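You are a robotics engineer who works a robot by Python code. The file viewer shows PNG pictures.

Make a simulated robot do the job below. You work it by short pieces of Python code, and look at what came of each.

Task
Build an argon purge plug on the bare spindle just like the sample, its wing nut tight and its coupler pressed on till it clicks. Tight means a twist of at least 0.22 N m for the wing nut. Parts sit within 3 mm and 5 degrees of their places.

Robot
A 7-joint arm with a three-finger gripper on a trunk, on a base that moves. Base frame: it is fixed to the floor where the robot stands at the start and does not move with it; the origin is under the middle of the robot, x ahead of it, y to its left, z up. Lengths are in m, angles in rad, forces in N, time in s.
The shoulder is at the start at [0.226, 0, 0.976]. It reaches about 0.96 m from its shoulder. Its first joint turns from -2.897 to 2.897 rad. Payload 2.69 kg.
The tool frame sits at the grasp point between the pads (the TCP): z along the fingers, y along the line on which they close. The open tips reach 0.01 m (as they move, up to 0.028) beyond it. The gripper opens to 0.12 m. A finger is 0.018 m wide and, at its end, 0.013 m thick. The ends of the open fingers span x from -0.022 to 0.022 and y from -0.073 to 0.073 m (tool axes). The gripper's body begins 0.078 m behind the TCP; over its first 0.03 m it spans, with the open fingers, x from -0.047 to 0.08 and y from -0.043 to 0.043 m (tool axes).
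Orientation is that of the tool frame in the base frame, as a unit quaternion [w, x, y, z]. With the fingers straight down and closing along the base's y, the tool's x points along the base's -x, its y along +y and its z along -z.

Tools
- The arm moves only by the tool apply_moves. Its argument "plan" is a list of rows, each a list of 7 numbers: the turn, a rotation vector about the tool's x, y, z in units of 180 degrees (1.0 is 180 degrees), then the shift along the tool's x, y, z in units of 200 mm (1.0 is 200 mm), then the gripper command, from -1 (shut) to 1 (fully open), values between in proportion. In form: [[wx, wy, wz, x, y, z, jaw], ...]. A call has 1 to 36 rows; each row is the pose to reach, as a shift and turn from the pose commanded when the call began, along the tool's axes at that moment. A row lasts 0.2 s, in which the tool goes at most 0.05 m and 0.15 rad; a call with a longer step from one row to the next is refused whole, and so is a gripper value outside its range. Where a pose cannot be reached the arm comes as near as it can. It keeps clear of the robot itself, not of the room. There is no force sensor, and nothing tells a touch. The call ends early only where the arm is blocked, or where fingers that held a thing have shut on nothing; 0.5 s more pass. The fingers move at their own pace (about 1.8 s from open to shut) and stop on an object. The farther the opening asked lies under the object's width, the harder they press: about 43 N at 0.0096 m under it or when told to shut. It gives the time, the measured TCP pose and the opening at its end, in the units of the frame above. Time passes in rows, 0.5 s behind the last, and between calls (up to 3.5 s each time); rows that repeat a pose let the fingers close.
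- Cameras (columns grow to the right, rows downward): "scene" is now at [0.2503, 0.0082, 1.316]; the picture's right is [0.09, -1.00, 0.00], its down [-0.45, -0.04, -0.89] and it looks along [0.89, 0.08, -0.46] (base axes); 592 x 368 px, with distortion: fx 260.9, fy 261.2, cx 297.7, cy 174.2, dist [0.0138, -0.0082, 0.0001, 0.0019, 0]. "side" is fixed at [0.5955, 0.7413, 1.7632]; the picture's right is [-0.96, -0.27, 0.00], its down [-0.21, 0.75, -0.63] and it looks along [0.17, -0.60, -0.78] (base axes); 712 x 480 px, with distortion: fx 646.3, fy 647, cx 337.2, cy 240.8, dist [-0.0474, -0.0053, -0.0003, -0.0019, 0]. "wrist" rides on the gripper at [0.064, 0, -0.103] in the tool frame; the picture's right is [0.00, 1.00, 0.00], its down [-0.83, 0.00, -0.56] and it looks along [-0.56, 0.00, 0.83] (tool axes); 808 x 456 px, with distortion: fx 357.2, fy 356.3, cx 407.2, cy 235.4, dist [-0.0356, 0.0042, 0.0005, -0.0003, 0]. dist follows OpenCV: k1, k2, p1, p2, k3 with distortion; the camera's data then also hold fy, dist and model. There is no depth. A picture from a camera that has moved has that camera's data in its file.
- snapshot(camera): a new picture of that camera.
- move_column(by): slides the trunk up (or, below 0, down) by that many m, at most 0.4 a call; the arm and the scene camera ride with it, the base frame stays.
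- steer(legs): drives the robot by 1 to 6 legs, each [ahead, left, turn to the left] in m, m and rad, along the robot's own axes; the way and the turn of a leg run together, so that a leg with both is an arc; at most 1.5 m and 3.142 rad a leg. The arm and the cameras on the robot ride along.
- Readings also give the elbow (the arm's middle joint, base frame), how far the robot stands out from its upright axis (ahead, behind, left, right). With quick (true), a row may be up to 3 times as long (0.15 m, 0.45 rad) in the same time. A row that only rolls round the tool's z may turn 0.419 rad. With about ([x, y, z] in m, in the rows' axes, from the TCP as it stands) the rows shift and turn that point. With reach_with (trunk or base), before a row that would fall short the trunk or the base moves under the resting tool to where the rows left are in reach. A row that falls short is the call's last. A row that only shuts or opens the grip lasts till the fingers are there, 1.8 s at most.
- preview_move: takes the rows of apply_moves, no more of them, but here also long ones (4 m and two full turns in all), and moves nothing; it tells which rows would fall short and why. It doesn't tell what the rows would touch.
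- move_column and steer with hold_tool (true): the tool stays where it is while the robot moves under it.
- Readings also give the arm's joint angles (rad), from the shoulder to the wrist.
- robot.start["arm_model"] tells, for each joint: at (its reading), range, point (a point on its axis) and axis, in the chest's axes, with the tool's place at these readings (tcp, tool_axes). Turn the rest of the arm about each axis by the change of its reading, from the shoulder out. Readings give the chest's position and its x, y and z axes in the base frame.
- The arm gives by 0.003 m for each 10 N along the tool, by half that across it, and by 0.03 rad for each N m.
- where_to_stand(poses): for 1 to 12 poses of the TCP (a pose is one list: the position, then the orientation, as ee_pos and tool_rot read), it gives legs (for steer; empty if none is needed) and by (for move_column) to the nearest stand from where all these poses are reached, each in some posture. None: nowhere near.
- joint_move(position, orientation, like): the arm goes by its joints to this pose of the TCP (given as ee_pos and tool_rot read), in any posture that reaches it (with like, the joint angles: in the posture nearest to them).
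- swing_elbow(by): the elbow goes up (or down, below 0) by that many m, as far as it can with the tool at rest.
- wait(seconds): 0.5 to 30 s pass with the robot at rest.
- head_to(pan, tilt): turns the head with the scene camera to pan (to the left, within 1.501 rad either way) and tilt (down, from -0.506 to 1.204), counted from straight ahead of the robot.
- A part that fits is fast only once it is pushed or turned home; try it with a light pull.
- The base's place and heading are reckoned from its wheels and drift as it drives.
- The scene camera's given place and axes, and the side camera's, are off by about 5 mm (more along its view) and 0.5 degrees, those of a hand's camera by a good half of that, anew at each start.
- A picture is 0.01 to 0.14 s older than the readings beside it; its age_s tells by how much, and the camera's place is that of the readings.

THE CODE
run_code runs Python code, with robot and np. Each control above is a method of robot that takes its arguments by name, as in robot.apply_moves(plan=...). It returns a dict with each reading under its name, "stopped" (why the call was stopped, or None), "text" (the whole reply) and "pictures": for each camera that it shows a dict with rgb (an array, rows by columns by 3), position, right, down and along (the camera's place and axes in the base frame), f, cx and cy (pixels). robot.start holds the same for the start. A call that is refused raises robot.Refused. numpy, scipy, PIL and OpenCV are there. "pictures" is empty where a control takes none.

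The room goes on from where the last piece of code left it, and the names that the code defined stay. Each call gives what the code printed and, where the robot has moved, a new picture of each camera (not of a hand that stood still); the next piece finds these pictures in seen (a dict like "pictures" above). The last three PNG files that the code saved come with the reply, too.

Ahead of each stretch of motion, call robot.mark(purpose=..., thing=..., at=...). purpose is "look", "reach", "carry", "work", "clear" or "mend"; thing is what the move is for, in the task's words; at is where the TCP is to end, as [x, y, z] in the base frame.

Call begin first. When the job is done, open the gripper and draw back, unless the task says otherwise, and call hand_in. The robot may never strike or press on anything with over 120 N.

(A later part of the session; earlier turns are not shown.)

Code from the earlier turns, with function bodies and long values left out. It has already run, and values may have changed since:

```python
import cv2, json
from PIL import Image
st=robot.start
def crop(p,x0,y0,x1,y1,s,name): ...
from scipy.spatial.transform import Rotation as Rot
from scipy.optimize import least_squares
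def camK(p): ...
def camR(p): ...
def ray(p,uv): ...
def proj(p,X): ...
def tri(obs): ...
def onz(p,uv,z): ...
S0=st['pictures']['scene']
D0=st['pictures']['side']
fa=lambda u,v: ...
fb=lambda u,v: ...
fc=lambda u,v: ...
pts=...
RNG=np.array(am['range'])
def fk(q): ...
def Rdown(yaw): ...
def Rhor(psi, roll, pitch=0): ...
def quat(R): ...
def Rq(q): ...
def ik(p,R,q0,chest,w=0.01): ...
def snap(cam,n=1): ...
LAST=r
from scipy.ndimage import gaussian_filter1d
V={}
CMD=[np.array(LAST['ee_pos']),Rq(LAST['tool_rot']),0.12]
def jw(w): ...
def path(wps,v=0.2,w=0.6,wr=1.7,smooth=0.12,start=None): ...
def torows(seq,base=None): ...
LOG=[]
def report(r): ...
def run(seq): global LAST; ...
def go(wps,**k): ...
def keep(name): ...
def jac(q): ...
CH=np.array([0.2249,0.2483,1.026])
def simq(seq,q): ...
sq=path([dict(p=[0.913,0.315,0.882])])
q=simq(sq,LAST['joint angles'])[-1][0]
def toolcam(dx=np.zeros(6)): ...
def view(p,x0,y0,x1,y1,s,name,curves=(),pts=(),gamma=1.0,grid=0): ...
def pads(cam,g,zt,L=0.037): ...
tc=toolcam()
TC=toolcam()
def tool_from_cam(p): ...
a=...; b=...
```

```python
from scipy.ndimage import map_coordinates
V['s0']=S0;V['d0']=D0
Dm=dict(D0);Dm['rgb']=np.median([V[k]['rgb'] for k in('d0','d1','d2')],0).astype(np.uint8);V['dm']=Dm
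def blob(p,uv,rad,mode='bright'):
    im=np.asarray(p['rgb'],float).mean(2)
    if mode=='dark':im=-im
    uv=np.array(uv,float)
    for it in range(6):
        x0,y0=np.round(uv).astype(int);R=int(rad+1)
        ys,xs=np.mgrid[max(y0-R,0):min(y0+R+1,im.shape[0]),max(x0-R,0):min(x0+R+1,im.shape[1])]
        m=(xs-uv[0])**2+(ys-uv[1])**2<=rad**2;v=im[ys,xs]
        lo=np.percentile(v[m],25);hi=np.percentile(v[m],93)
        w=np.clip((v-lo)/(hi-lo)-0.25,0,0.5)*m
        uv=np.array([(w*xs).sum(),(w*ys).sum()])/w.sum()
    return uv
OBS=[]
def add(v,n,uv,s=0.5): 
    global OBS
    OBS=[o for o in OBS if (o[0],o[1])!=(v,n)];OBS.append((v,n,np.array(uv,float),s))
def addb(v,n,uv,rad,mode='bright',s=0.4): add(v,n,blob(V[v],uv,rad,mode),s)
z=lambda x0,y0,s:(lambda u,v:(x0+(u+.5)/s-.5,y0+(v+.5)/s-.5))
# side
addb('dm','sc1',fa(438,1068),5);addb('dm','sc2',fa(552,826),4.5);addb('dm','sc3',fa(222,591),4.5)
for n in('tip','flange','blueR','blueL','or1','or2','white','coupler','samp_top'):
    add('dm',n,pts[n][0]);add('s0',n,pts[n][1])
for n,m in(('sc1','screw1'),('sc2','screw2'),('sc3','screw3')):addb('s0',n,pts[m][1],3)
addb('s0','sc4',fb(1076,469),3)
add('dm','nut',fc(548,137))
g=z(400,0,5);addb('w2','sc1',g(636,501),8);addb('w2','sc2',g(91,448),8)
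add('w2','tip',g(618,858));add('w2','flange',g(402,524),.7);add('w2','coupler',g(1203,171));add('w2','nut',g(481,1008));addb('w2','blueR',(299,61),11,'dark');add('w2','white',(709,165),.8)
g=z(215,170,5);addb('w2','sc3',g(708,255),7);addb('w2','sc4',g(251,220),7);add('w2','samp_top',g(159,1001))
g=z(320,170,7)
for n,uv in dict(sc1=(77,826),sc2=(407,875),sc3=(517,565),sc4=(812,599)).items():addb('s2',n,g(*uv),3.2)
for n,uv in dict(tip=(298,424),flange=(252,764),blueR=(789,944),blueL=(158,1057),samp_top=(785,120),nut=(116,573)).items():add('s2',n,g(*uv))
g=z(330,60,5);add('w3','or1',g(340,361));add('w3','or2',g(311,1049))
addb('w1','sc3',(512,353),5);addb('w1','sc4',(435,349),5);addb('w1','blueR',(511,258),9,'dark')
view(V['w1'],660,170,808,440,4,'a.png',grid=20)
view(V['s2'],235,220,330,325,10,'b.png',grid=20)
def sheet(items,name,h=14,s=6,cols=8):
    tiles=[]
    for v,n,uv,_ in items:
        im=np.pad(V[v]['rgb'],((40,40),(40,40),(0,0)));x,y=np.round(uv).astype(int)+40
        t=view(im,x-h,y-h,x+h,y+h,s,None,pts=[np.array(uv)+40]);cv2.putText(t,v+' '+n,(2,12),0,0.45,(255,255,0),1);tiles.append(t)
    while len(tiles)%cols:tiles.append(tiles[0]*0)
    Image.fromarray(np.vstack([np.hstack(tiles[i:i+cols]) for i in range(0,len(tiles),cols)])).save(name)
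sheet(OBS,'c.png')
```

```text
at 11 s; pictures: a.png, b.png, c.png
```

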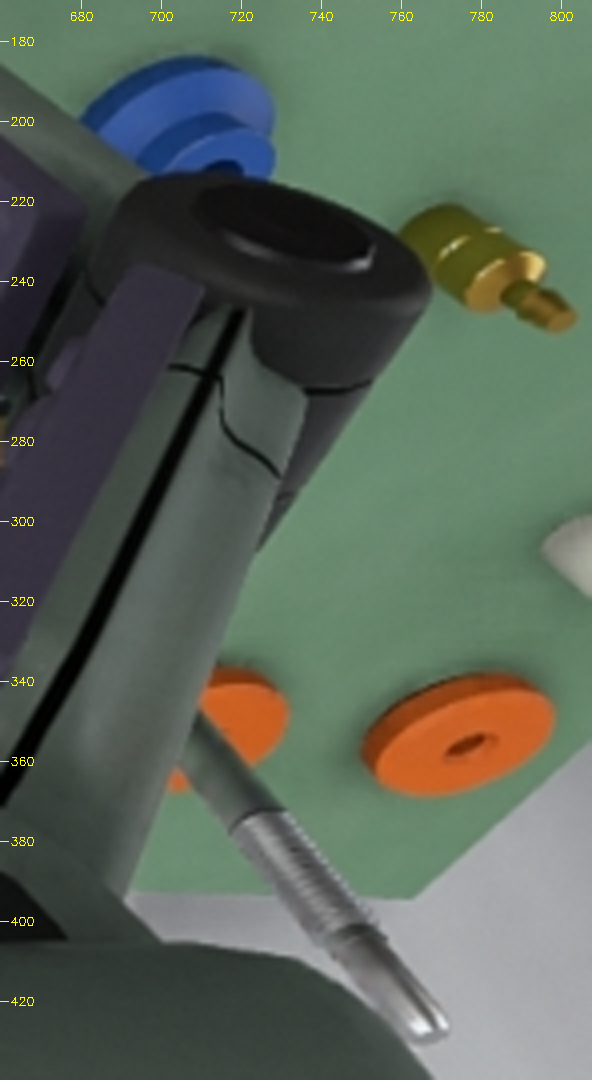

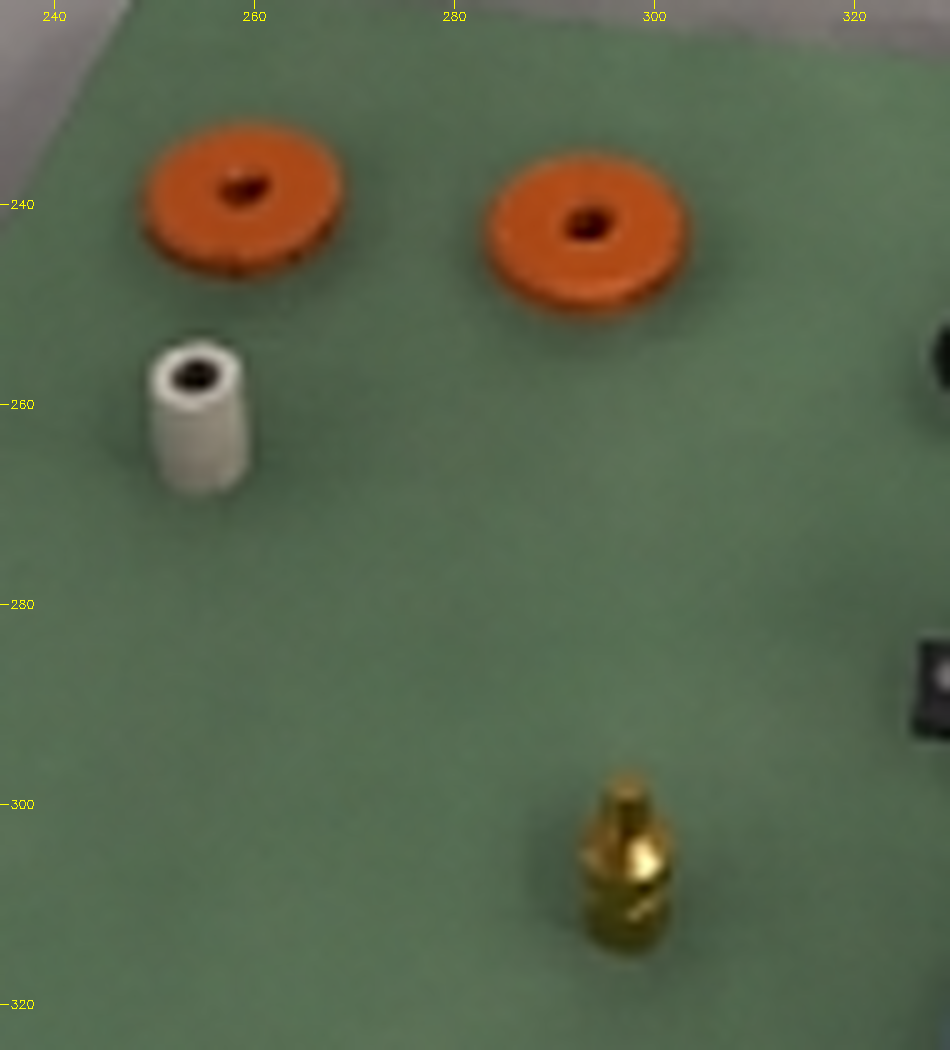

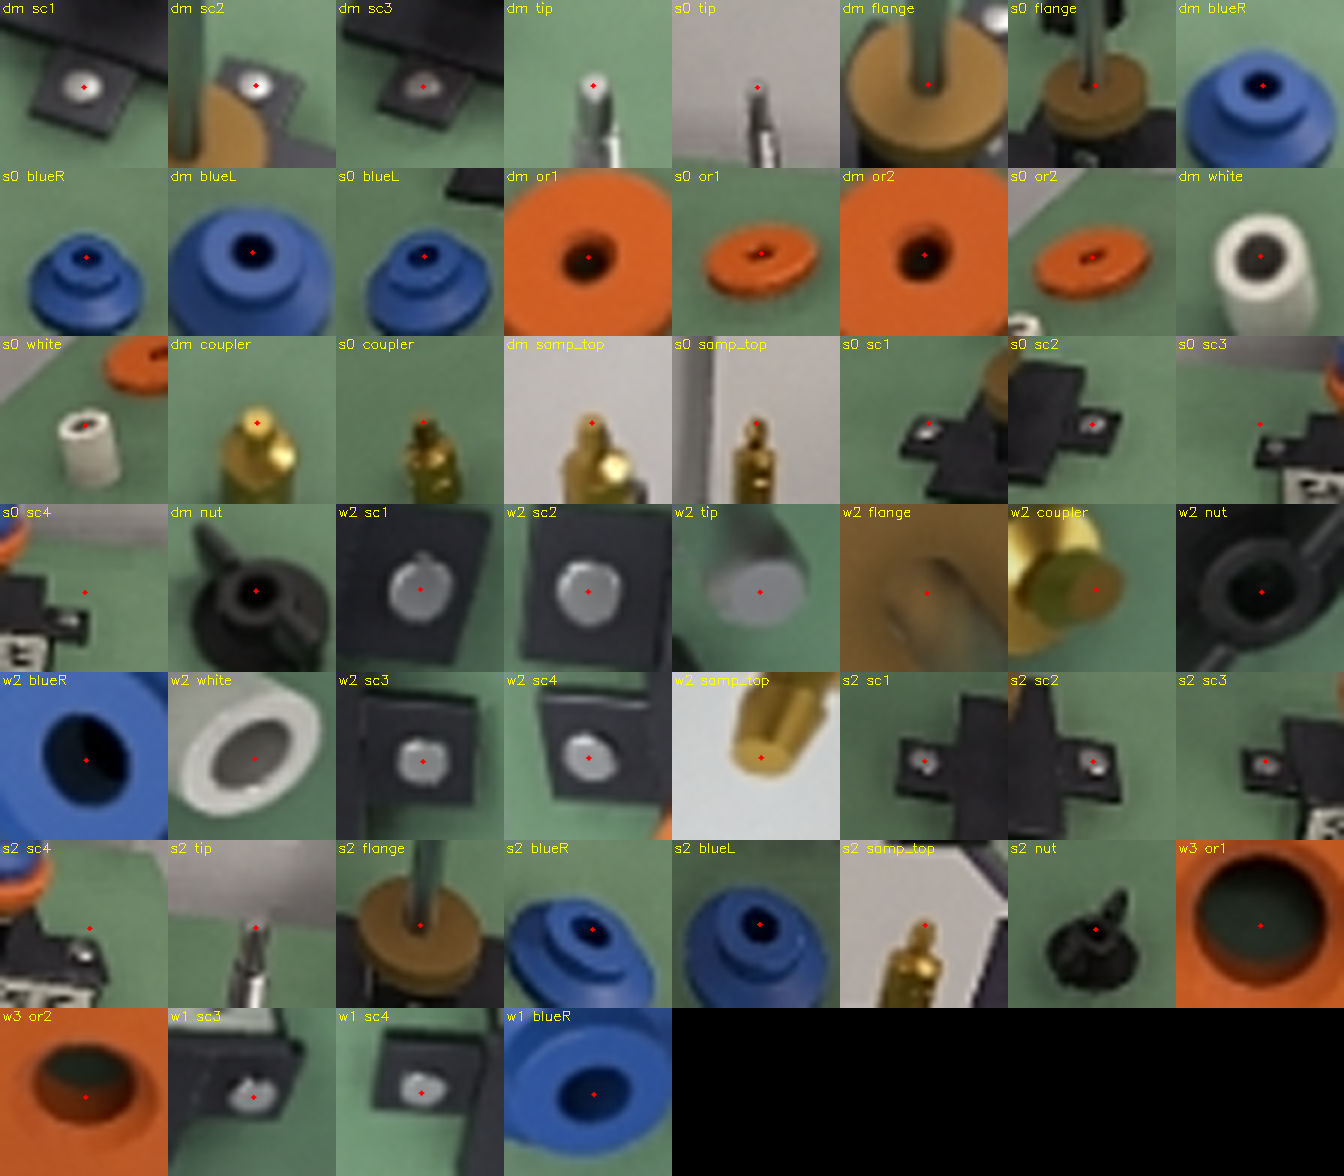

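```python
add('s0','sc3',fb(866,447));add('s0','sc4',fb(1076,469));add('s0','sc1',fb(454,605));add('s2','sc4',z(320,170,7)(812,599))
g=z(660,170,4);add('w1','coupler',g(560,319),.6);add('w1','or2',g(467,744),.8);add('w1','tip',g(431,1036),.8)
g=z(235,220,10)
for n,uv in dict(or2=(245,189),or1=(588,223),white=(196,374),coupler=(626,785)).items():add('s2',n,g(*uv))
PADS=[]
gl=z(150,140,5);gr=lambda u,v:z(540,140,5)(u-600,v)
PADS.append(dict(g=.1201,zt=0.010,uv=[gl(443,222),gl(505,435),gl(65,630),gl(185,872),gr(808,48),gr(746,282),gr(1243,418),gr(1118,694),gr(722,371),gr(665,567),gr(1055,812),gr(952,1016)]))
gl=z(250,120,6);gr=lambda u,v:z(475,120,6)(u-540,v)
PADS.append(dict(g=.0731,zt=None,uv=[gl(375,284),gl(414,520),gl(128,688),gl(200,958),gr(714,90),gr(677,358),gr(995,440),gr(920,752),gr(662,458),gr(628,682),gr(878,888),gr(820,1128)]))
def padpts(a,hw):
    yt,yr,zt,zr,y0=a;o=[]
    for xc,s in((0,-1),(.013,1),(-.013,1)):
        o+=[[xc+hw,s*yt+y0,zt],[xc-hw,s*yt+y0,zt],[xc+hw,s*yr+y0,zr],[xc-hw,s*yr+y0,zr]]
    return np.array(o)
def setpose(p,pos,R):
    q={k:p[k] for k in('f','fy','cx','cy','dist')};q.update(position=pos,right=R[0],down=R[1],along=R[2])
    if 'rgb' in p:q['rgb']=p['rgb']
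    return q
def pert(p,d): return setpose(p,np.array(p['position'])+d[:3],camR(p)@Rot.from_rotvec(d[3:]).as_matrix().T)
def wcam(p,t,R,tc): return setpose(p,t+R@tc['position'],camR(tc)@R.T)
X={}
def BA(sp=0.001,sr=0.002,src='cam',verbose=True):
    global X,CAM,TCc,TOOL
    names=sorted({o[1] for o in OBS});views=sorted({o[0] for o in OBS})
    X0=[X[n] if n in X else tri([(V[v],uv) for v,m,uv,s in OBS if m==n])[0] for n in names]
    x0=np.r_[np.ravel(X0),np.zeros(6*len(views)+12),0.009,np.ravel([[p['g']/2,p['g']/2,0.02,-0.025,0] for p in PADS])]
    N=3*len(names);M=N+6*len(views)
    by={v:[o for o in OBS if o[0]==v] for v in views}
    base={v:(tool_from_cam(V[v]) if src=='cam' or 'read' not in V[v] else (np.array(V[v]['read']['ee_pos']),Rq(V[v]['read']['tool_rot']))) for v in views if v[0]=='w'}
    def unpack(x):
        P=dict(zip(names,x[:N].reshape(-1,3)));D=dict(zip(views,x[N:M].reshape(-1,6)));he=x[M:M+6];sc=x[M+6:M+12];tc=toolcam(he);C={};TT={}
        for v in views:
            if v[0]=='w':
                t,R=base[v];TT[v]=(t+D[v][:3],Rot.from_rotvec(D[v][3:]).as_matrix()@R);C[v]=wcam(V[v],*TT[v],tc)
            elif v[0]=='s':C[v]=pert(V[v],D[v]+sc)
            else:C[v]=pert(V[v],D[v])
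        return P,D,he,sc,tc,C,TT
    def f(x):
        P,D,he,sc,tc,C,_=unpack(x);r=[]
        for v in views:
            o=by[v];r.append(((proj(C[v],[P[a[1]] for a in o])-[a[2] for a in o])/np.array([a[3] for a in o])[:,None]).ravel())
        for v in views:
            s={'w':(sp,sr),'s':(.002,.003),'d':(.008,.009)}[v[0]]
            if v=='s0':s=(.005,.005)
            r.append(D[v]/np.repeat(s,3))
        r+=[he/np.repeat([.003,.005],3),sc/np.repeat([.006,.009],3)]
        for a,b in(('sc1','sc2'),('sc1','sc3'),('sc3','sc4'),('or1','or2'),('blueL','blueR')):r.append([(P[a][2]-P[b][2])/.0003])
        r.append((P['tip']-P['flange'])[:2]/.0002);r.append((P['tip']-(P['sc1']+P['sc2'])/2)[:2]/.0003);r.append((P['samp_top']-(P['sc3']+P['sc4'])/2)[:2]/.0003)
        hw=x[M+12];r.append([(hw-.009)/.0004])
        for i,p in enumerate(PADS):
            a=x[M+13+5*i:M+18+5*i];r.append((proj(tc,padpts(a,hw))-p['uv']).ravel()/0.9);r.append([a[4]/.0004,(a[0]-p['g']/2)/.001])
            if p['zt']:r.append([(a[2]-p['zt'])/.0007])
        return np.concatenate(r)
    s=least_squares(f,x0,x_scale=0.001,loss='soft_l1',f_scale=2)
    P,D,he,sc,tc,C,TT=unpack(s.x);sd=np.sqrt(np.diag(np.linalg.inv(s.jac.T@s.jac)))
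    X.update(P);CAM=C;TCc=tc;TOOL=TT
    print('cost',s.cost,len(s.fun)-len(s.x))
    if verbose:
        for i,n in enumerate(names):print(n,P[n],(sd[3*i:3*i+3]*1000).round(1))
        for v in views:print(v,D[v])
        print('he',he,sd[M:M+6],'sc',sc);print('pads',s.x[M+12],s.x[M+13:].reshape(-1,5))
        for v,n,uv,_ in OBS:
            e=proj(C[v],P[n])[0]-uv
            if np.abs(e).max()>0.8:print('res',v,n,e.round(2))
BA()
```

```text
cost 25.79544564239772 130
blueL [0.6878 0.1951 0.8691] [1.1 1.1 1.7]
blueR [0.7391 0.0061 0.8691] [0.9 0.8 1.7]
coupler [0.7165 0.2859 0.8862] [0.9 1.1 1.7]
flange [0.7715 0.1617 0.8925] [0.9 0.8 1.9]
nut [0.8827 0.1967 0.8628] [1.3 1.  2.1]
or1 [0.9172 0.3123 0.8574] [1.1 1.1 2. ]
or2 [0.9229 0.4126 0.8574] [1.2 1.6 2. ]
samp_top [ 0.9074 -0.0124  1.057 ] [1.3 0.9 1.4]
sc1 [0.7762 0.2138 0.8543] [0.9 0.9 1.8]
sc2 [0.7667 0.1095 0.8543] [0.9 0.8 1.8]
sc3 [0.9122 0.0399 0.8543] [1.2 0.9 1.8]
sc4 [ 0.9026 -0.0649  0.8544] [1.3 1.  1.8]
tip [0.7715 0.1617 1.0301] [0.8 0.8 1.4]
white [0.8321 0.404  0.877 ] [1.2 1.5 1.9]
dm [-0.0043  0.0046  0.0042  0.0004 -0.0006  0.003 ]
s0 [-0.0017 -0.0008  0.0003 -0.002  -0.0004 -0.0013]
s2 [ 0.0007 -0.     -0.0004  0.0006  0.0004  0.0001]
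w1 [ 0.0007 -0.001  -0.0002  0.0009  0.0002 -0.0018]
w2 [ 0.0002  0.0006  0.0003 -0.0006 -0.0005 -0.0007]
w3 [-0.001   0.0003 -0.0002 -0.      0.0003  0.0002]
he [ 0.0019  0.0004 -0.0024 -0.0021 -0.0081  0.0016] [0.0004 0.0004 0.001  0.0016 0.0024 0.0016] sc [ 0.0041 -0.0012 -0.0029 -0.0007  0.0018 -0.0037]
pads 0.00880483967447001 [[ 0.06    0.0619  0.0101 -0.0359  0.    ]
 [ 0.0366  0.0386  0.0249 -0.0211  0.    ]]
res s2 tip [ 0.23 -0.84]
at 11 s; pictures: none, as the robot has not moved
```

```python
def frame(ax):
    ax=np.array(ax,float);ax/=np.linalg.norm(ax);a=np.cross(ax,[0,1,0]);a/=np.linalg.norm(a);return a,np.cross(ax,a),ax
TH=np.linspace(0,2*np.pi,121)
def circ(c,r,h,ax=(0,0,1),th=TH):
    a,b,n=frame(ax);return np.array(c)+np.outer(r*np.cos(th),a)+np.outer(r*np.sin(th),b)+np.outer(h*np.ones_like(th),n)
def circles(cam,c,prof,ax=(0,0,1)): return [proj(cam,circ(c,r,h,ax)) for r,h in prof]
def chan(p,kind):
    im=np.asarray(p['rgb'],float)+4;R,G,B=im[...,0],im[...,1],im[...,2]
    return {'orange':(R-G)/(R+G),'blue':(B-G)/(B+G),'lum':np.log(.3*R+.59*G+.11*B),'Y':(.3*R+.59*G+.11*B)/100,'brass':(R-B)/(R+B),'RG':(R-G)/100,'BG':(B-G)/100,'BR':(B-R)/100}[kind]
def edges(cam,img,P,Pn,rng=2.5,sign=0,thr=0.01):
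    uv=proj(cam,P);t=proj(cam,Pn)-uv;t/=np.linalg.norm(t,axis=1)[:,None];n=np.c_[t[:,1],-t[:,0]]
    if np.mean(((uv-uv.mean(0))*n).sum(1))<0:n=-n
    s=np.arange(-rng-1,rng+1.01,0.1);Q=uv[:,None]+s[None,:,None]*n[:,None]
    v=sum(map_coordinates(img,[Q[...,1]+k*t[:,1:2],Q[...,0]+k*t[:,0:1]],order=1,mode='nearest') for k in(-1,0,1))/3
    d=gaussian_filter1d(v,6,axis=1,order=1,mode='nearest')*10;d=np.abs(d) if sign==0 else -sign*d
    d[:,:10]=0;d[:,-10:]=0;i=d.argmax(1);m=d.max(1)
    ok=(m>thr)&(i>10)&(i<len(s)-11)&(uv>2).all(1)&(uv[:,0]<img.shape[1]-3)&(uv[:,1]<img.shape[0]-3)
    return uv+s[i][:,None]*n,n,ok
def fitrev(items,model,x0,sig,iters=4,rng=3.,verbose=True):
    """items: (cam,kind,sign,circle idx,mode,[maskfn]); mode 'sil' or 'all'. model(x)->c,prof,ax"""
    x=np.array(x0,float);x0=x.copy();sig=np.array(sig,float);imgs=[chan(it[0],it[1]) for it in items]
    for k in range(iters):
        c,prof,ax=model(x);E=[]
        for it,img in zip(items,imgs):
            cam,kind,sg,idx,mode=it[:5];cs=circles(cam,c,prof,ax)
            hulls=[cv2.convexHull(np.vstack(cs[j:j+2]).astype(np.float32)) for j in range(len(cs)-1) if j in idx and j+1 in idx] if mode=='sil' else []
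            for j in idx:
                r,h=prof[j];e,n,ok=edges(cam,img,circ(c,r,h,ax),circ(c,r,h,ax,TH+.01),rng if k<2 else 1.5,sg)
                for H in hulls: ok&=np.array([cv2.pointPolygonTest(H,(float(u),float(v)),True)<0.03 for u,v in cs[j]])
                if len(it)>5: ok&=it[5](e)
                if ok.any():E.append((cam,j,TH[ok],e[ok],n[ok]))
        def f(x):
            c,prof,ax=model(x)
            return np.concatenate([((proj(cam,circ(c,*prof[j],ax,th))-e)*n).sum(1)/0.6 for cam,j,th,e,n in E]+[(x-x0)/sig])
        s=least_squares(f,x,x_scale=sig,loss='cauchy',f_scale=1.);x=s.x
    if verbose:print('fit',np.round(x*1000,2),'sd',(np.sqrt(np.diag(np.linalg.pinv(s.jac.T@s.jac)))*1000).round(2),'med',np.median(np.abs(s.fun)).round(2),len(s.fun))
    return x,E
def show(cam,c,prof,ax=(0,0,1),size=450,E=None,gamma=0.8,m=8):
    cs=circles(cam,c,prof,ax);A=np.vstack(cs);ce=(A.min(0)+A.max(0))/2;h=int((A.max(0)-A.min(0)).max()/2+m)
    im=np.pad(cam['rgb'],((300,300),(300,300),(0,0)));x,y=np.round(ce).astype(int)+300
    return cv2.resize(view(im,x-h,y-h,x+h,y+h,size/(2*h),None,[c_+300 for c_ in cs],gamma=gamma),(size,size))
def save(ims,name,cols=3):
    ims=list(ims)
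    while len(ims)%cols:ims.append(ims[0]*0)
    Image.fromarray(np.vstack([np.hstack(ims[i:i+cols]) for i in range(0,len(ims),cols)])).save(name)
# orange: origin at top centre
mo=lambda x:(x[:3],[(x[3]-.002,0),(x[3],-.002),(x[3],-x[4]+.002),(x[3]-.002,-x[4])],(0,0,1))
ims=[]
for n,vs in(('or2',('w3','w1','dm')),('or1',('w3','dm','s2'))):
    x,E=fitrev([(CAM[v],'RG',1,[0,1,2,3],'sil') for v in vs],mo,[*X[n],.027,.011],[.002,.002,.002,.002,.003])
    ims+=[show(CAM[v],*mo(x)) for v in vs]
save(ims,'a.png')
mb=lambda x:(x[:3],[(x[3],0),(x[3],-x[5]),(x[4],-x[6]),(x[4],-x[7]),(x[8],0)],(0,0,1))
vs=('w1','w2','dm')
x,E=fitrev([(CAM[v],'BG',1,[0,1,2,3],'sil') for v in vs]+[(CAM[v],'Y',-1,[4],'all') for v in vs],mb,[*X['blueR'],.013,.022,.008,.017,.021,.0057],[.002]*9)
ims=[show(CAM[v],*mb(x)) for v in vs]
mw=lambda x:(x[:3],[(x[3],0),(x[3],-x[4]),(x[5],0)],(0,0,1))
vs=('w2','dm','s2')
x,E=fitrev([(CAM[v],'Y',1,[0,1],'sil') for v in vs]+[(CAM[v],'Y',-1,[2],'all') for v in vs],mw,[*X['white'],.011,.03,.006],[.002]*6)
save(ims+[show(CAM[v],*mw(x)) for v in vs],'b.png')
view(V['w1'],478,222,538,275,16,'c.png',gamma=.7)
```

```text
fit [923.18 412.22 858.27  28.04  10.87] sd [0.07 0.13 0.18 0.08 0.28] med 0.5 389
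fit [917.26 312.67 857.13  28.34   8.61] sd [0.05 0.07 0.26 0.06 0.44] med 0.18 407
fit [739.18   6.09 868.97  13.61  22.95   8.    13.83  19.9    6.05] sd [0.05 0.04 0.11 0.14 0.08 2.   0.29 0.42 0.04] med 0.33 783
fit [832.09 404.01 876.19  11.    28.94   6.15] sd [0.06 0.06 0.09 0.06 0.22 0.05] med 0.17 753
at 11 s; pictures: a.png, b.png, c.png
```

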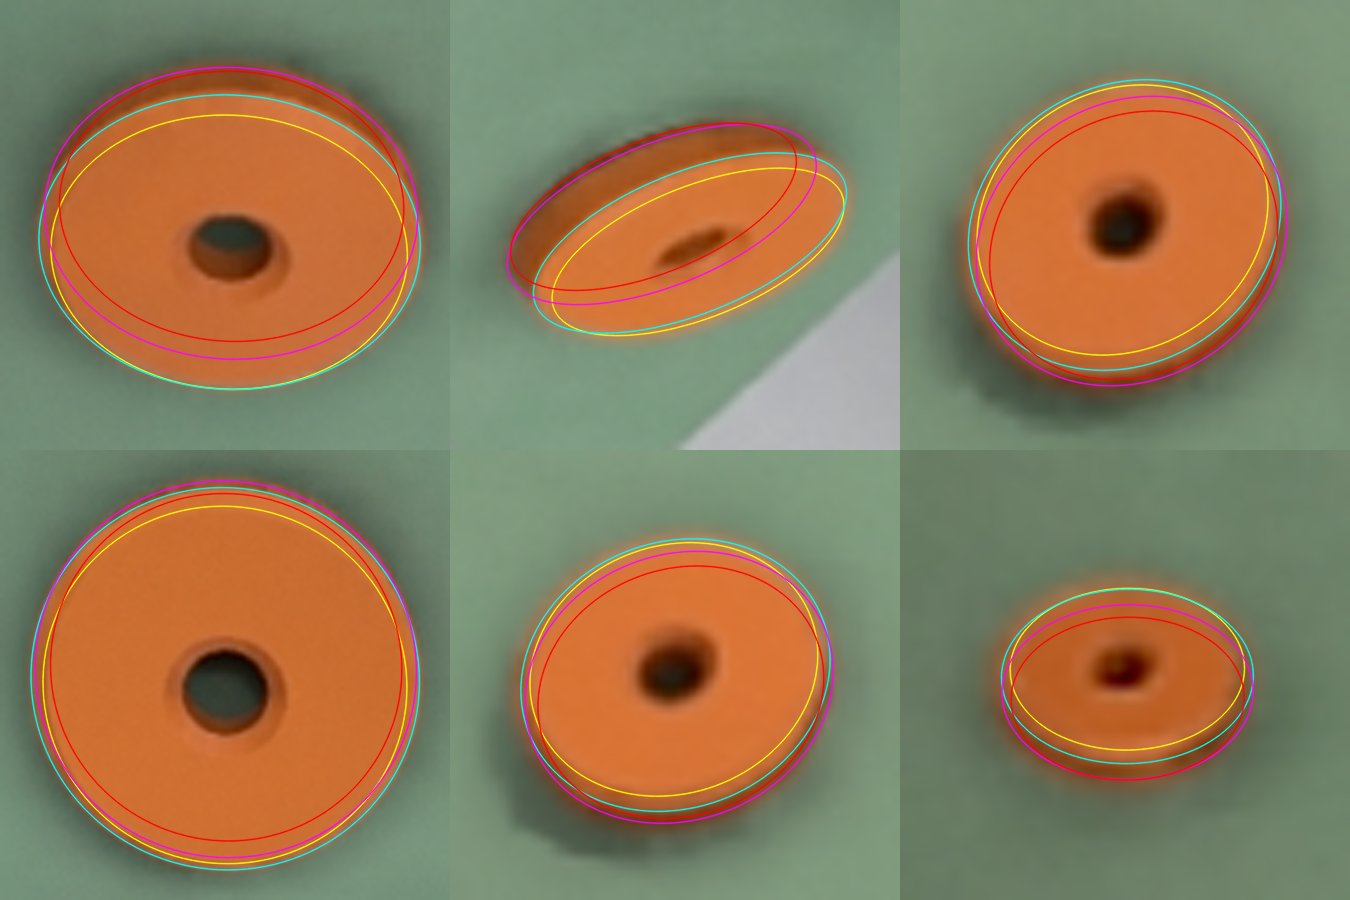

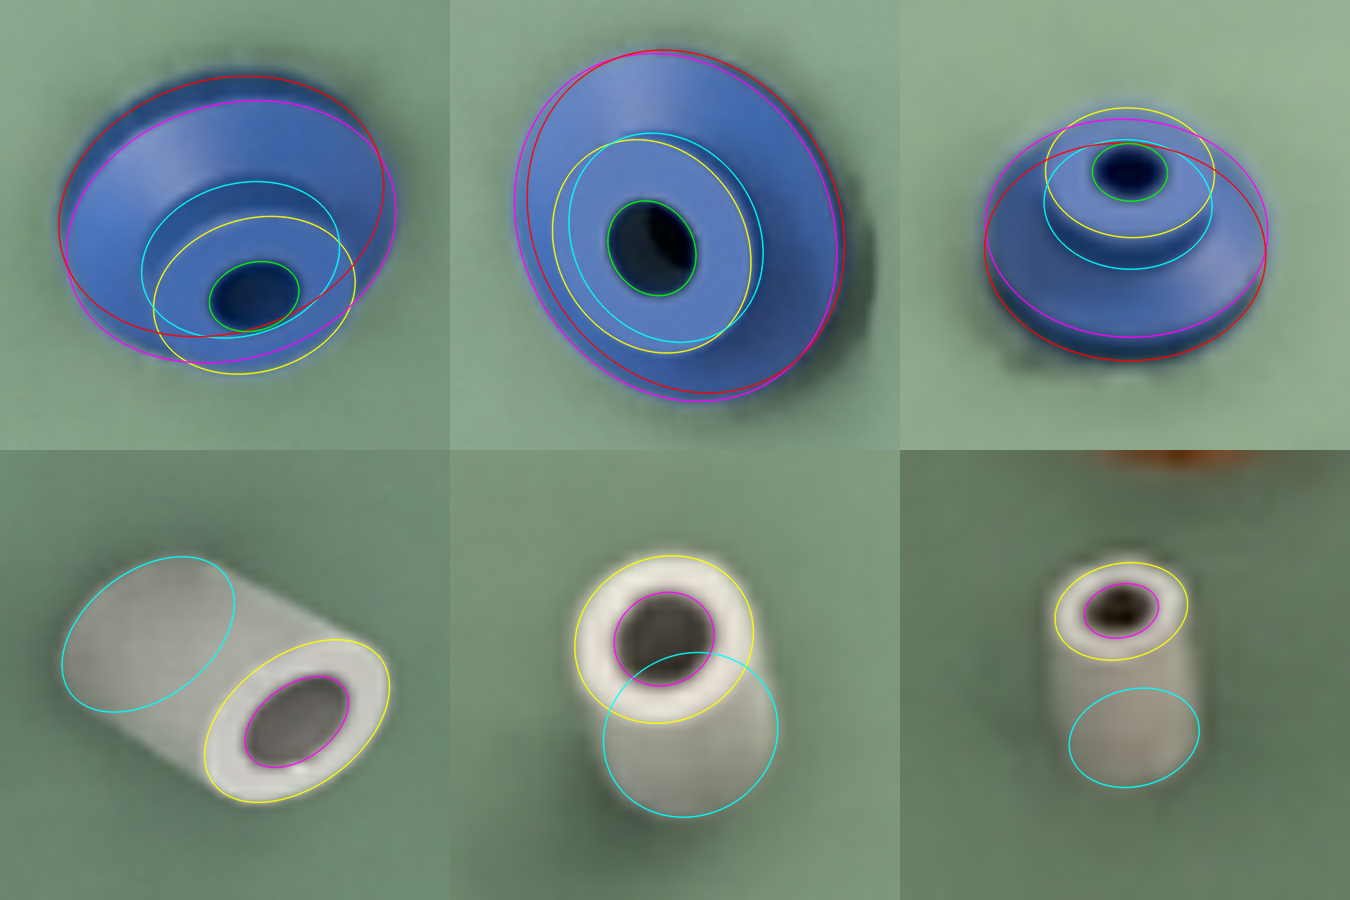

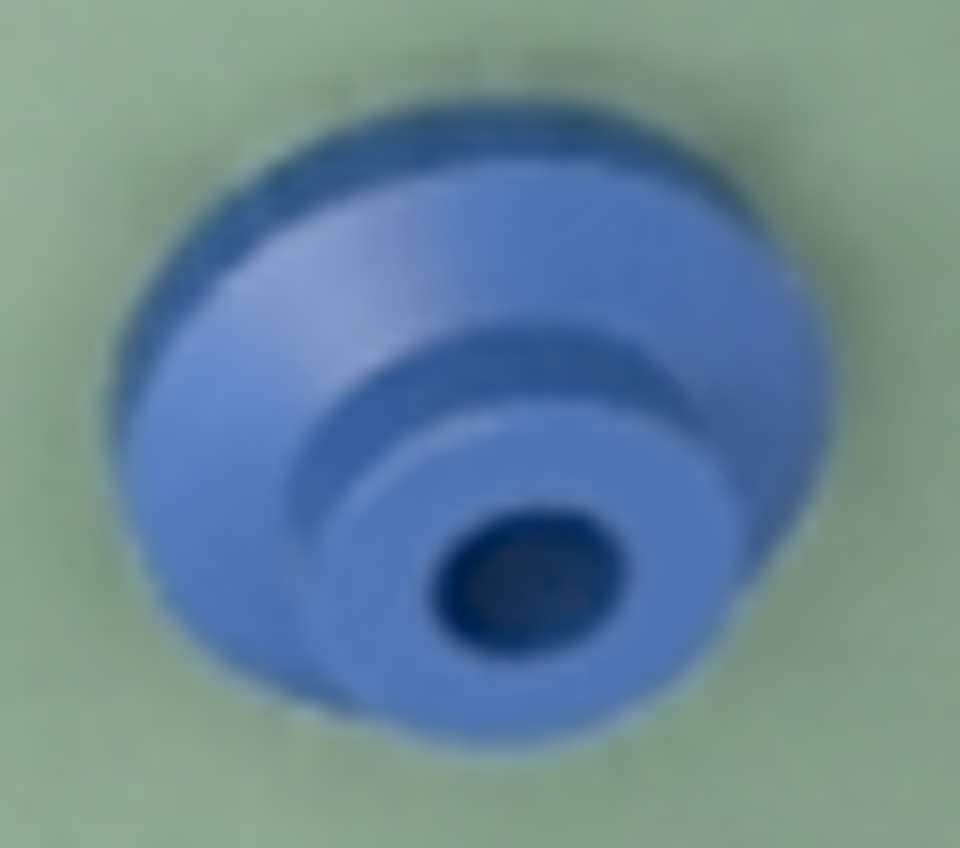

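```python
robot.mark(purpose='reach',thing='first orange seal disc',at=[0.917,0.3127,0.8765])
LAST=robot.swing_elbow(by=0.08);report(LAST)
def now():
    p=robot.snapshot(camera='wrist')['pictures']['wrist'];t,R=tool_from_cam(p)
    print('cam tool',t,'vs cmd mm',((t-CMD[0])*1000).round(1),Rot.from_matrix(R@CMD[1].T).as_rotvec());return t,R
t,R=now()
CMD[0]=t+np.array([-0.0008,0.0003,0])
r=go([dict(p=[0.9172,0.3127,0.895],v=0.15),dict(p=[0.9172,0.3127,0.8765],v=0.06,g=0.070)])
t,R=now()
```

```text
t 11.7 pos [0.9112, 0.3133, 0.9487] err mm [-1.8 -1.7 -1.3] rot err [ 0.0028  0.0028 -0.0042] grip 0.0731 stopped None
   q [0.565, 2.044, -1.751, 1.328, 2.075, -1.524, -0.862] elbow [0.6174, 0.1007, 1.1857] chest [0.2257, 0.2488, 1.0268]
cam tool [0.9137 0.3128 0.9497] vs cmd mm [ 0.7 -2.2 -0.3] [ 0.0004 -0.0005  0.0007]
t 13.3 pos [0.9143, 0.3148, 0.8865] err mm [-2.9  2.1 10. ] rot err [ 0.      0.017  -0.0057] grip 0.0712 stopped None
   q [0.567, 1.876, -1.703, 1.356, 1.911, -1.525, -0.812] elbow [0.6351, 0.0943, 1.1295] chest [0.2245, 0.2479, 1.027]
cam tool [0.913  0.315  0.8862] vs cmd mm [-4.2  2.3  9.7] [0.0001 0.0171 0.0015]
at 13 s; pictures: scene, wrist, side
```

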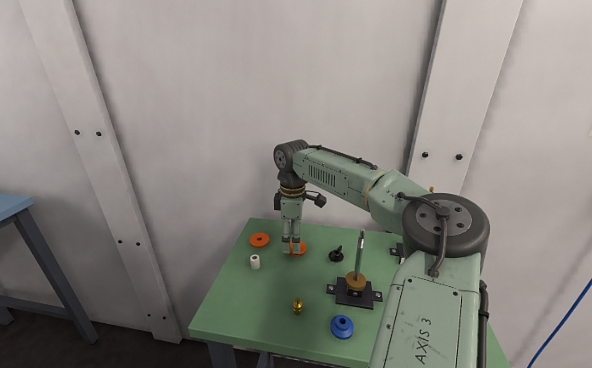

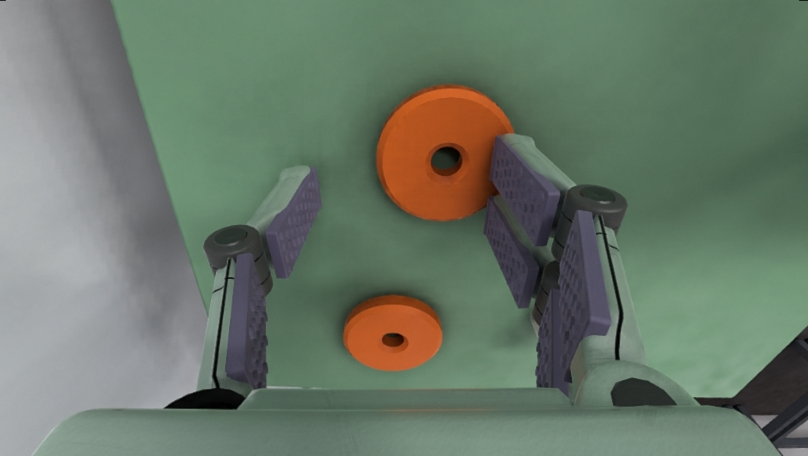

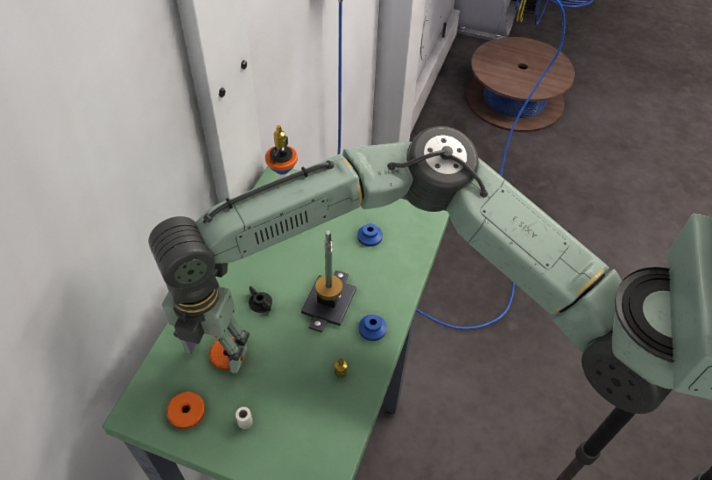

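```python
keep('4')
def wc(p): return wcam(p,*tool_from_cam(p),TCc)
def dc(p): return dict(CAM['dm'],rgb=p['rgb'])
c4=wc(V['w4']);d4=dc(V['d4']);ims=[]
for x0 in(X['or2'],onz(c4,(447,163),0.858)):
    x,E=fitrev([(c4,'RG',1,[0,1,2,3],'sil',lambda e:e[:,0]<488)],mo,[*x0,.0283,.011],[.004,.004,.004,.0001,.0001],rng=5)
    ims+=[show(c4,*mo(x),size=600),show(d4,*mo(x),size=600)]
save(ims,'a.png',2)
view(V['d4'],140,260,290,390,7,'b.png',gamma=.8)
sq=path([dict(p=[0.9172,0.3127,0.895],v=0.15),dict(p=[0.9172,0.3127,0.8765],v=0.06,g=0.070)],start=[np.array([0.9129,0.3131,0.9497]),Rdown(90),0.074])
print(np.array(torows(sq,[np.array([0.9129,0.3131,0.9497]),Rdown(90),0.074])))
print(LAST['text'])
```

```text
fit [920.4  414.59 858.47  28.29  11.55] sd [0.06 0.73 0.56 0.1  0.23] med 0.17 132
fit [896.26 306.04 857.96  28.3   11.01] sd [0.08 0.21 0.5  0.1  0.1 ] med 0.17 93
[[ 0.      0.      0.      0.0001 -0.0007  0.0092  0.2333]
 [ 0.      0.      0.      0.0005 -0.0059  0.0748  0.2333]
 [ 0.      0.      0.      0.0013 -0.0145  0.1873  0.2333]
 [ 0.      0.      0.      0.0019 -0.0203  0.2822  0.2203]
 [ 0.      0.      0.      0.002  -0.0215  0.3377  0.1836]
 [ 0.      0.      0.      0.002  -0.0215  0.3628  0.1667]
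 [ 0.      0.      0.      0.002  -0.0215  0.366   0.1667]]
clock: 13.3
ee_pos: [0.9143, 0.3148, 0.8865]
tool_rot: [-0.006, -0.705, 0.709, 0.006]
grip_width: 0.0712
joint angles: [0.567, 1.876, -1.703, 1.356, 1.911, -1.525, -0.812]
elbow: [0.6351, 0.0943, 1.1295]
joints allow a turn about the tool's z of: [3.84, -2.094]
trunk travel left (down, up): [-0.603, 0.01]
robot x, y, heading: [0.0977, 0.2494, 0.004]
stands out: [0.871, 0.306, 0.306, 0.306]
chest position: [0.2245, 0.2479, 1.027]
chest axes: [[1.0, -0.0018, 0.0017], [0.0018, 1.0, 0.0], [-0.0017, 0.0, 1.0]]
head pan, tilt: [0.087, 0.473]
at 13 s; pictures: a.png, b.png
```

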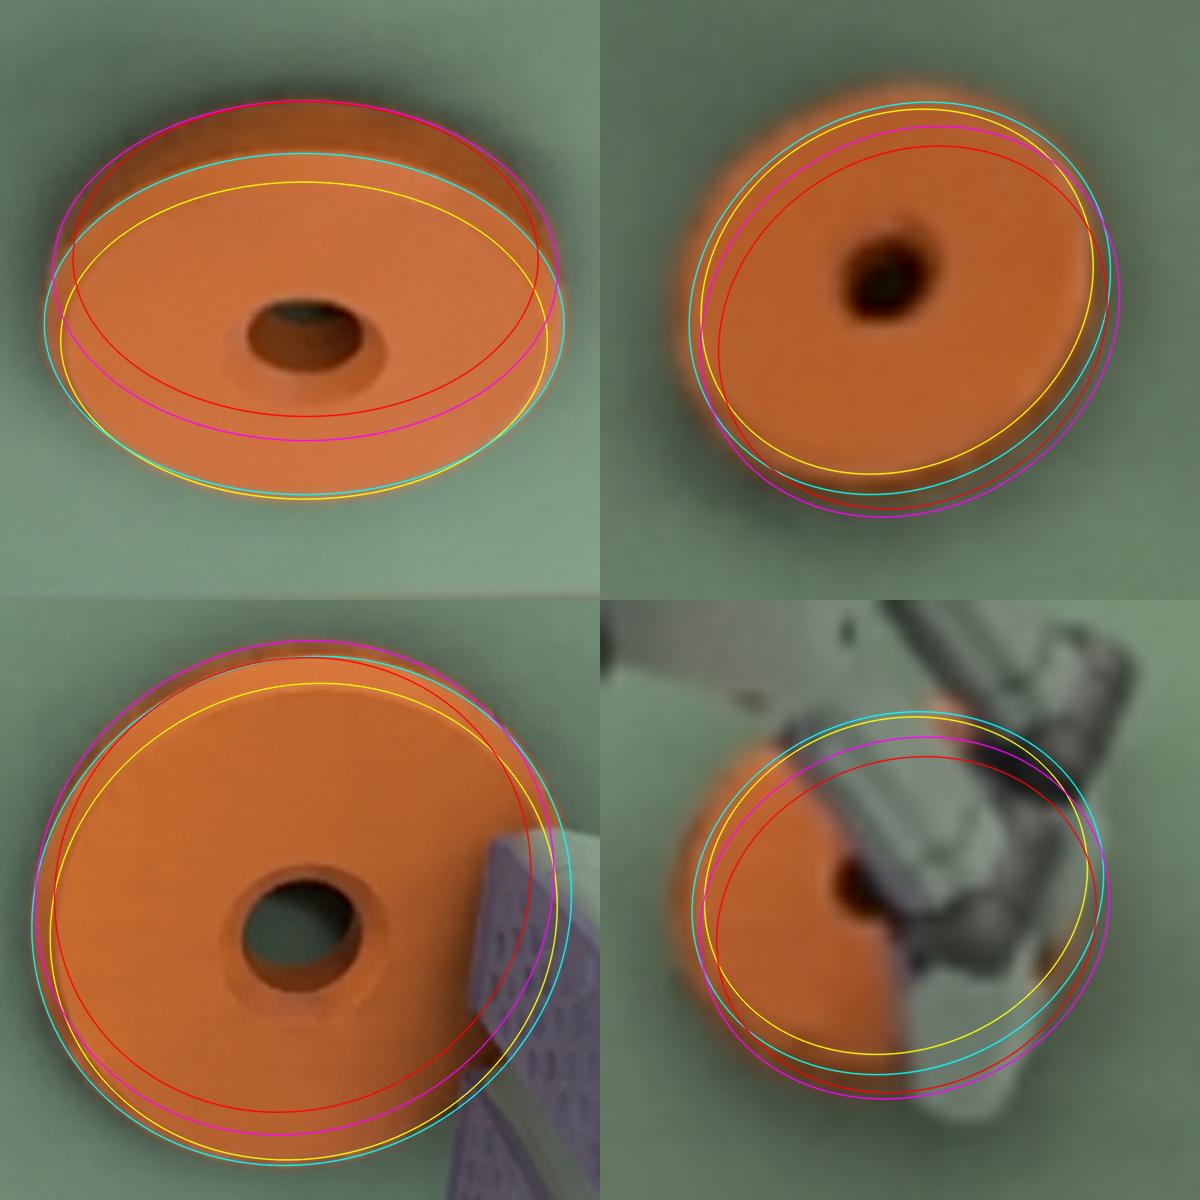

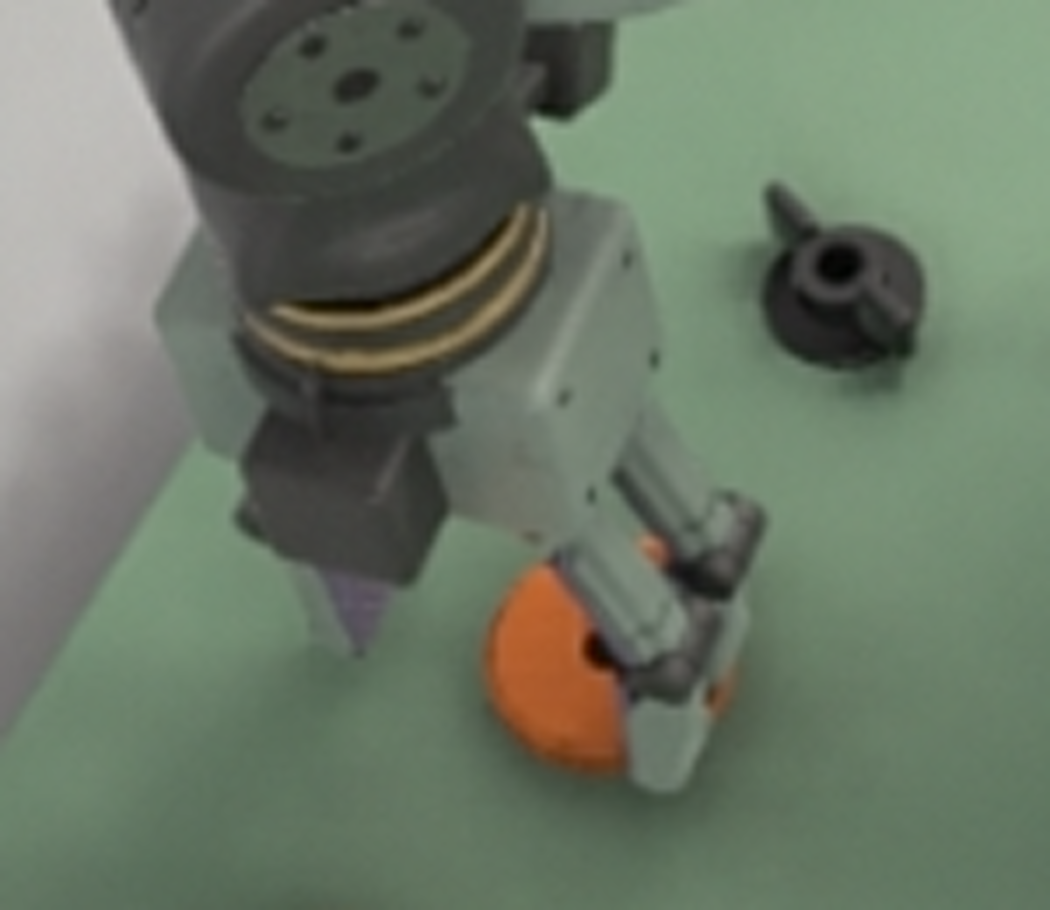

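```python
robot.mark(purpose='mend',thing='first orange seal disc',at=[0.899,0.304,0.8785])
r=go([dict(p=[0.9165,0.3127,0.899],v=0.08),dict(p=[0.899,0.304,0.898],v=0.06,g=0.074)],smooth=0.08)
t,R=now()
```

```text
t 15.1 pos [0.8972, 0.3064, 0.8994] err mm [-1.8  2.4  1.4] rot err [0.0042 0.0042 0.0028] grip 0.0744 stopped None
   q [0.637, 1.916, -1.679, 1.452, 1.93, -1.51, -0.792] elbow [0.6203, 0.0742, 1.146] chest [0.226, 0.2483, 1.0261]
cam tool [0.898  0.3034 0.8986] vs cmd mm [-1.  -0.6  0.6] [-0.0006  0.0026  0.0076]
at 15 s; pictures: scene, wrist, side
```

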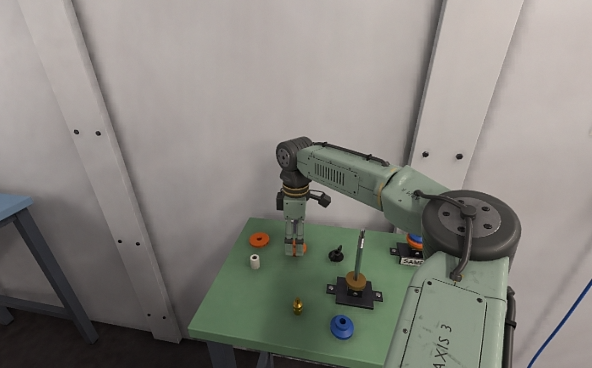

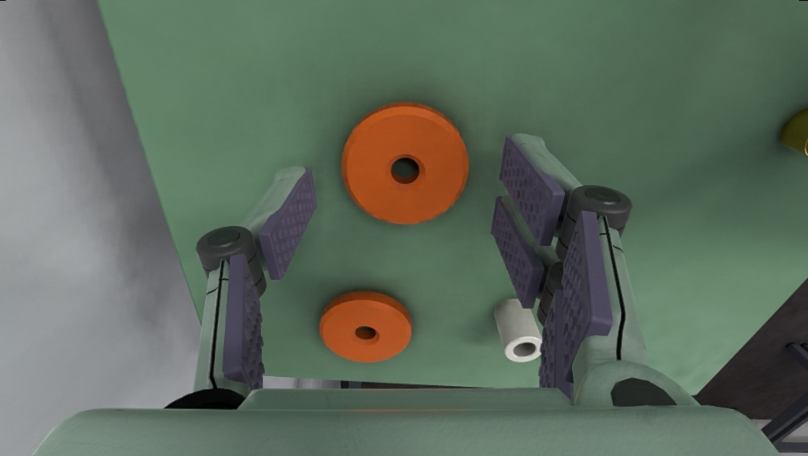

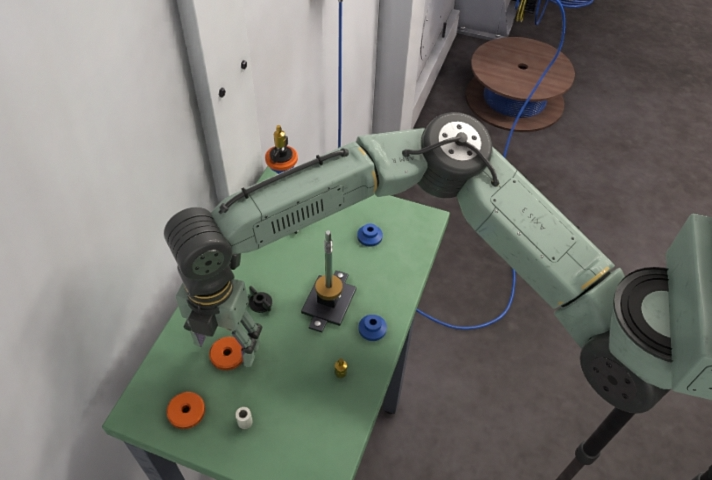

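```python
keep('5')
def tcam(p): return dict(TCc,rgb=p['rgb'])
c5=wc(V['w5']);d5=dc(V['d5']);t,R=tool_from_cam(V['w5'])
x,E=fitrev([(c5,'RG',1,[0,1,2,3],'sil')],mo,[0.899,0.304,0.858,.0283,.011],[.004,.004,.004,.00001,.00001],rng=5);print('in tool',R.T@(x[:3]-t));add('w5','or1b',proj(c5,x[:3])[0],.3);xo=x
x,E=fitrev([(d5,'RG',1,[0,1,2,3],'sil',lambda e:e[:,0]<236)],mo,[0.899,0.304,0.858,.0283,.011],[.004,.004,.00001,.001,.00001],rng=3);add('dm','or1b',proj(d5,x[:3])[0])
x,E=fitrev([(c5,'RG',1,[0,1,2,3],'sil')],mo,[*X['or2'],.0283,.011],[.004,.004,.004,.00001,.00001],rng=5);add('w5','or2',proj(c5,x[:3])[0],.3)
x,E=fitrev([(c5,'Y',1,[0,1],'sil',lambda e:e[:,0]<535),(c5,'Y',-1,[2],'all')],mw,[*X['white'],.011,.03,.006],[.003,.003,.00001,.001,.002,.001],rng=5);add('w5','white',proj(c5,x[:3])[0],.3)
save([show(c5,*mo(xo)),show(c5,*mw(x))],'a.png',2)
BA(sp=.0012,sr=.003)
```

```text
fit [898.41 303.97 857.73  28.3   11.  ] sd [0.04 0.07 0.15 0.01 0.01] med 0.18 130
in tool [-0.0006 -0.0005  0.0408]
fit [899.46 305.   858.    27.91  11.  ] sd [0.26 0.18 0.01 0.18 0.01] med 0.16 88
fit [922.71 411.79 858.18  28.3   11.  ] sd [0.06 0.26 0.23 0.01 0.01] med 0.17 133
fit [831.64 401.44 877.01  11.14  28.86   6.2 ] sd [0.05 0.06 0.01 0.09 0.19 0.04] med 0.17 199
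cost 27.22056301709948 135
blueL [0.6878 0.1943 0.8699] [1.1 1.1 1.7]
blueR [0.7389 0.0057 0.8699] [1.  0.9 1.7]
coupler [0.7166 0.2848 0.8871] [0.9 1.1 1.6]
flange [0.7713 0.161  0.8934] [0.8 0.9 1.8]
nut [0.8823 0.1957 0.8637] [1.2 1.  2. ]
or1 [0.9168 0.3117 0.8591] [1.  1.1 1.9]
or1b [0.8985 0.3041 0.8595] [0.9 1.1 2.3]
or2 [0.9226 0.4114 0.8591] [1.  1.5 1.8]
samp_top [ 0.9068 -0.0128  1.0574] [1.2 1.  1.4]
sc1 [0.776  0.2128 0.8552] [0.9 0.9 1.7]
sc2 [0.7665 0.1088 0.8552] [0.9 0.8 1.8]
sc3 [0.9117 0.0394 0.8553] [1.2 0.9 1.8]
sc4 [ 0.902  -0.0651  0.8553] [1.3 1.1 1.8]
tip [0.7713 0.1609 1.0306] [0.8 0.8 1.4]
white [0.8318 0.4023 0.8772] [1.  1.3 1.6]
dm [-0.004   0.0023  0.0031  0.0007 -0.0008  0.0028]
s0 [-0.0015 -0.0005  0.     -0.0018 -0.0007 -0.0012]
s2 [ 0.0007 -0.0001 -0.0004  0.0006  0.0003  0.    ]
w1 [ 0.0008 -0.0013 -0.0003  0.0018 -0.0004 -0.0026]
w2 [ 0.0002  0.0002  0.0003 -0.0017 -0.0004 -0.0017]
w3 [-0.0013  0.0001  0.0001  0.0002  0.0006 -0.0001]
w5 [ 0.0001  0.0009 -0.     -0.0002  0.0013 -0.0005]
he [ 0.0019  0.0003 -0.0024 -0.0025 -0.0083  0.0013] [0.0005 0.0004 0.001  0.0018 0.0026 0.0017] sc [ 0.0044 -0.0021 -0.0036 -0.0004  0.0008 -0.0039]
pads 0.008801691257309745 [[ 0.06    0.0618  0.0101 -0.0359 -0.    ]
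 [ 0.0366  0.0386  0.0249 -0.0211  0.    ]]
res s2 tip [ 0.2  -0.89]
at 15 s; pictures: a.png
```

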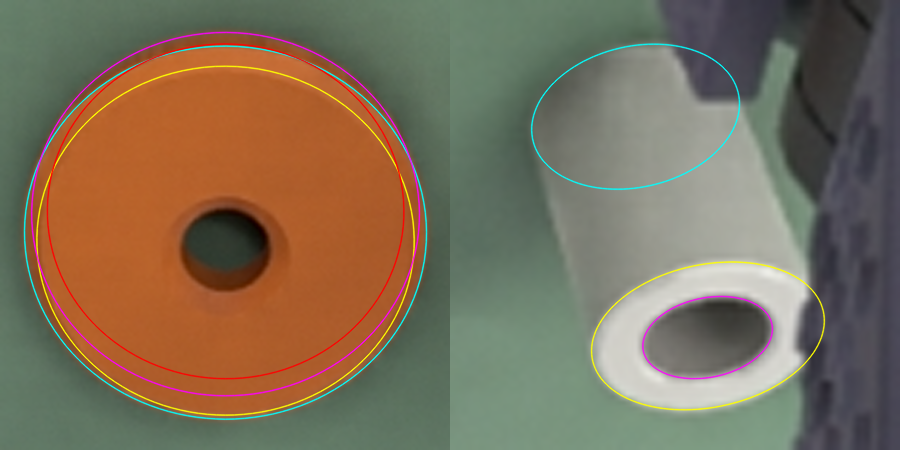

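```python
robot.mark(purpose='reach',thing='first orange seal disc',at=[0.8985,0.304,0.878])
sq=path([dict(p=[0.8993,0.3043,0.8778],v=0.04,g=0.070)],smooth=0.1)
sq.append((sq[-1][0],sq[-1][1],0.049))
r=run(sq);t,R=now()
```

```text
t 17.0 pos [0.8972, 0.3045, 0.8772] err mm [-2.1  0.2 -0.6] rot err [0.0014 0.0042 0.0028] grip 0.0546 stopped None
   q [0.635, 1.885, -1.695, 1.466, 1.902, -1.487, -0.778] elbow [0.6248, 0.0732, 1.1332] chest [0.2259, 0.2483, 1.0261]
cam tool [0.8966 0.3046 0.8777] vs cmd mm [-2.7  0.3 -0.1] [0.0001 0.0037 0.0085]
at 17 s; pictures: scene, wrist, side
```

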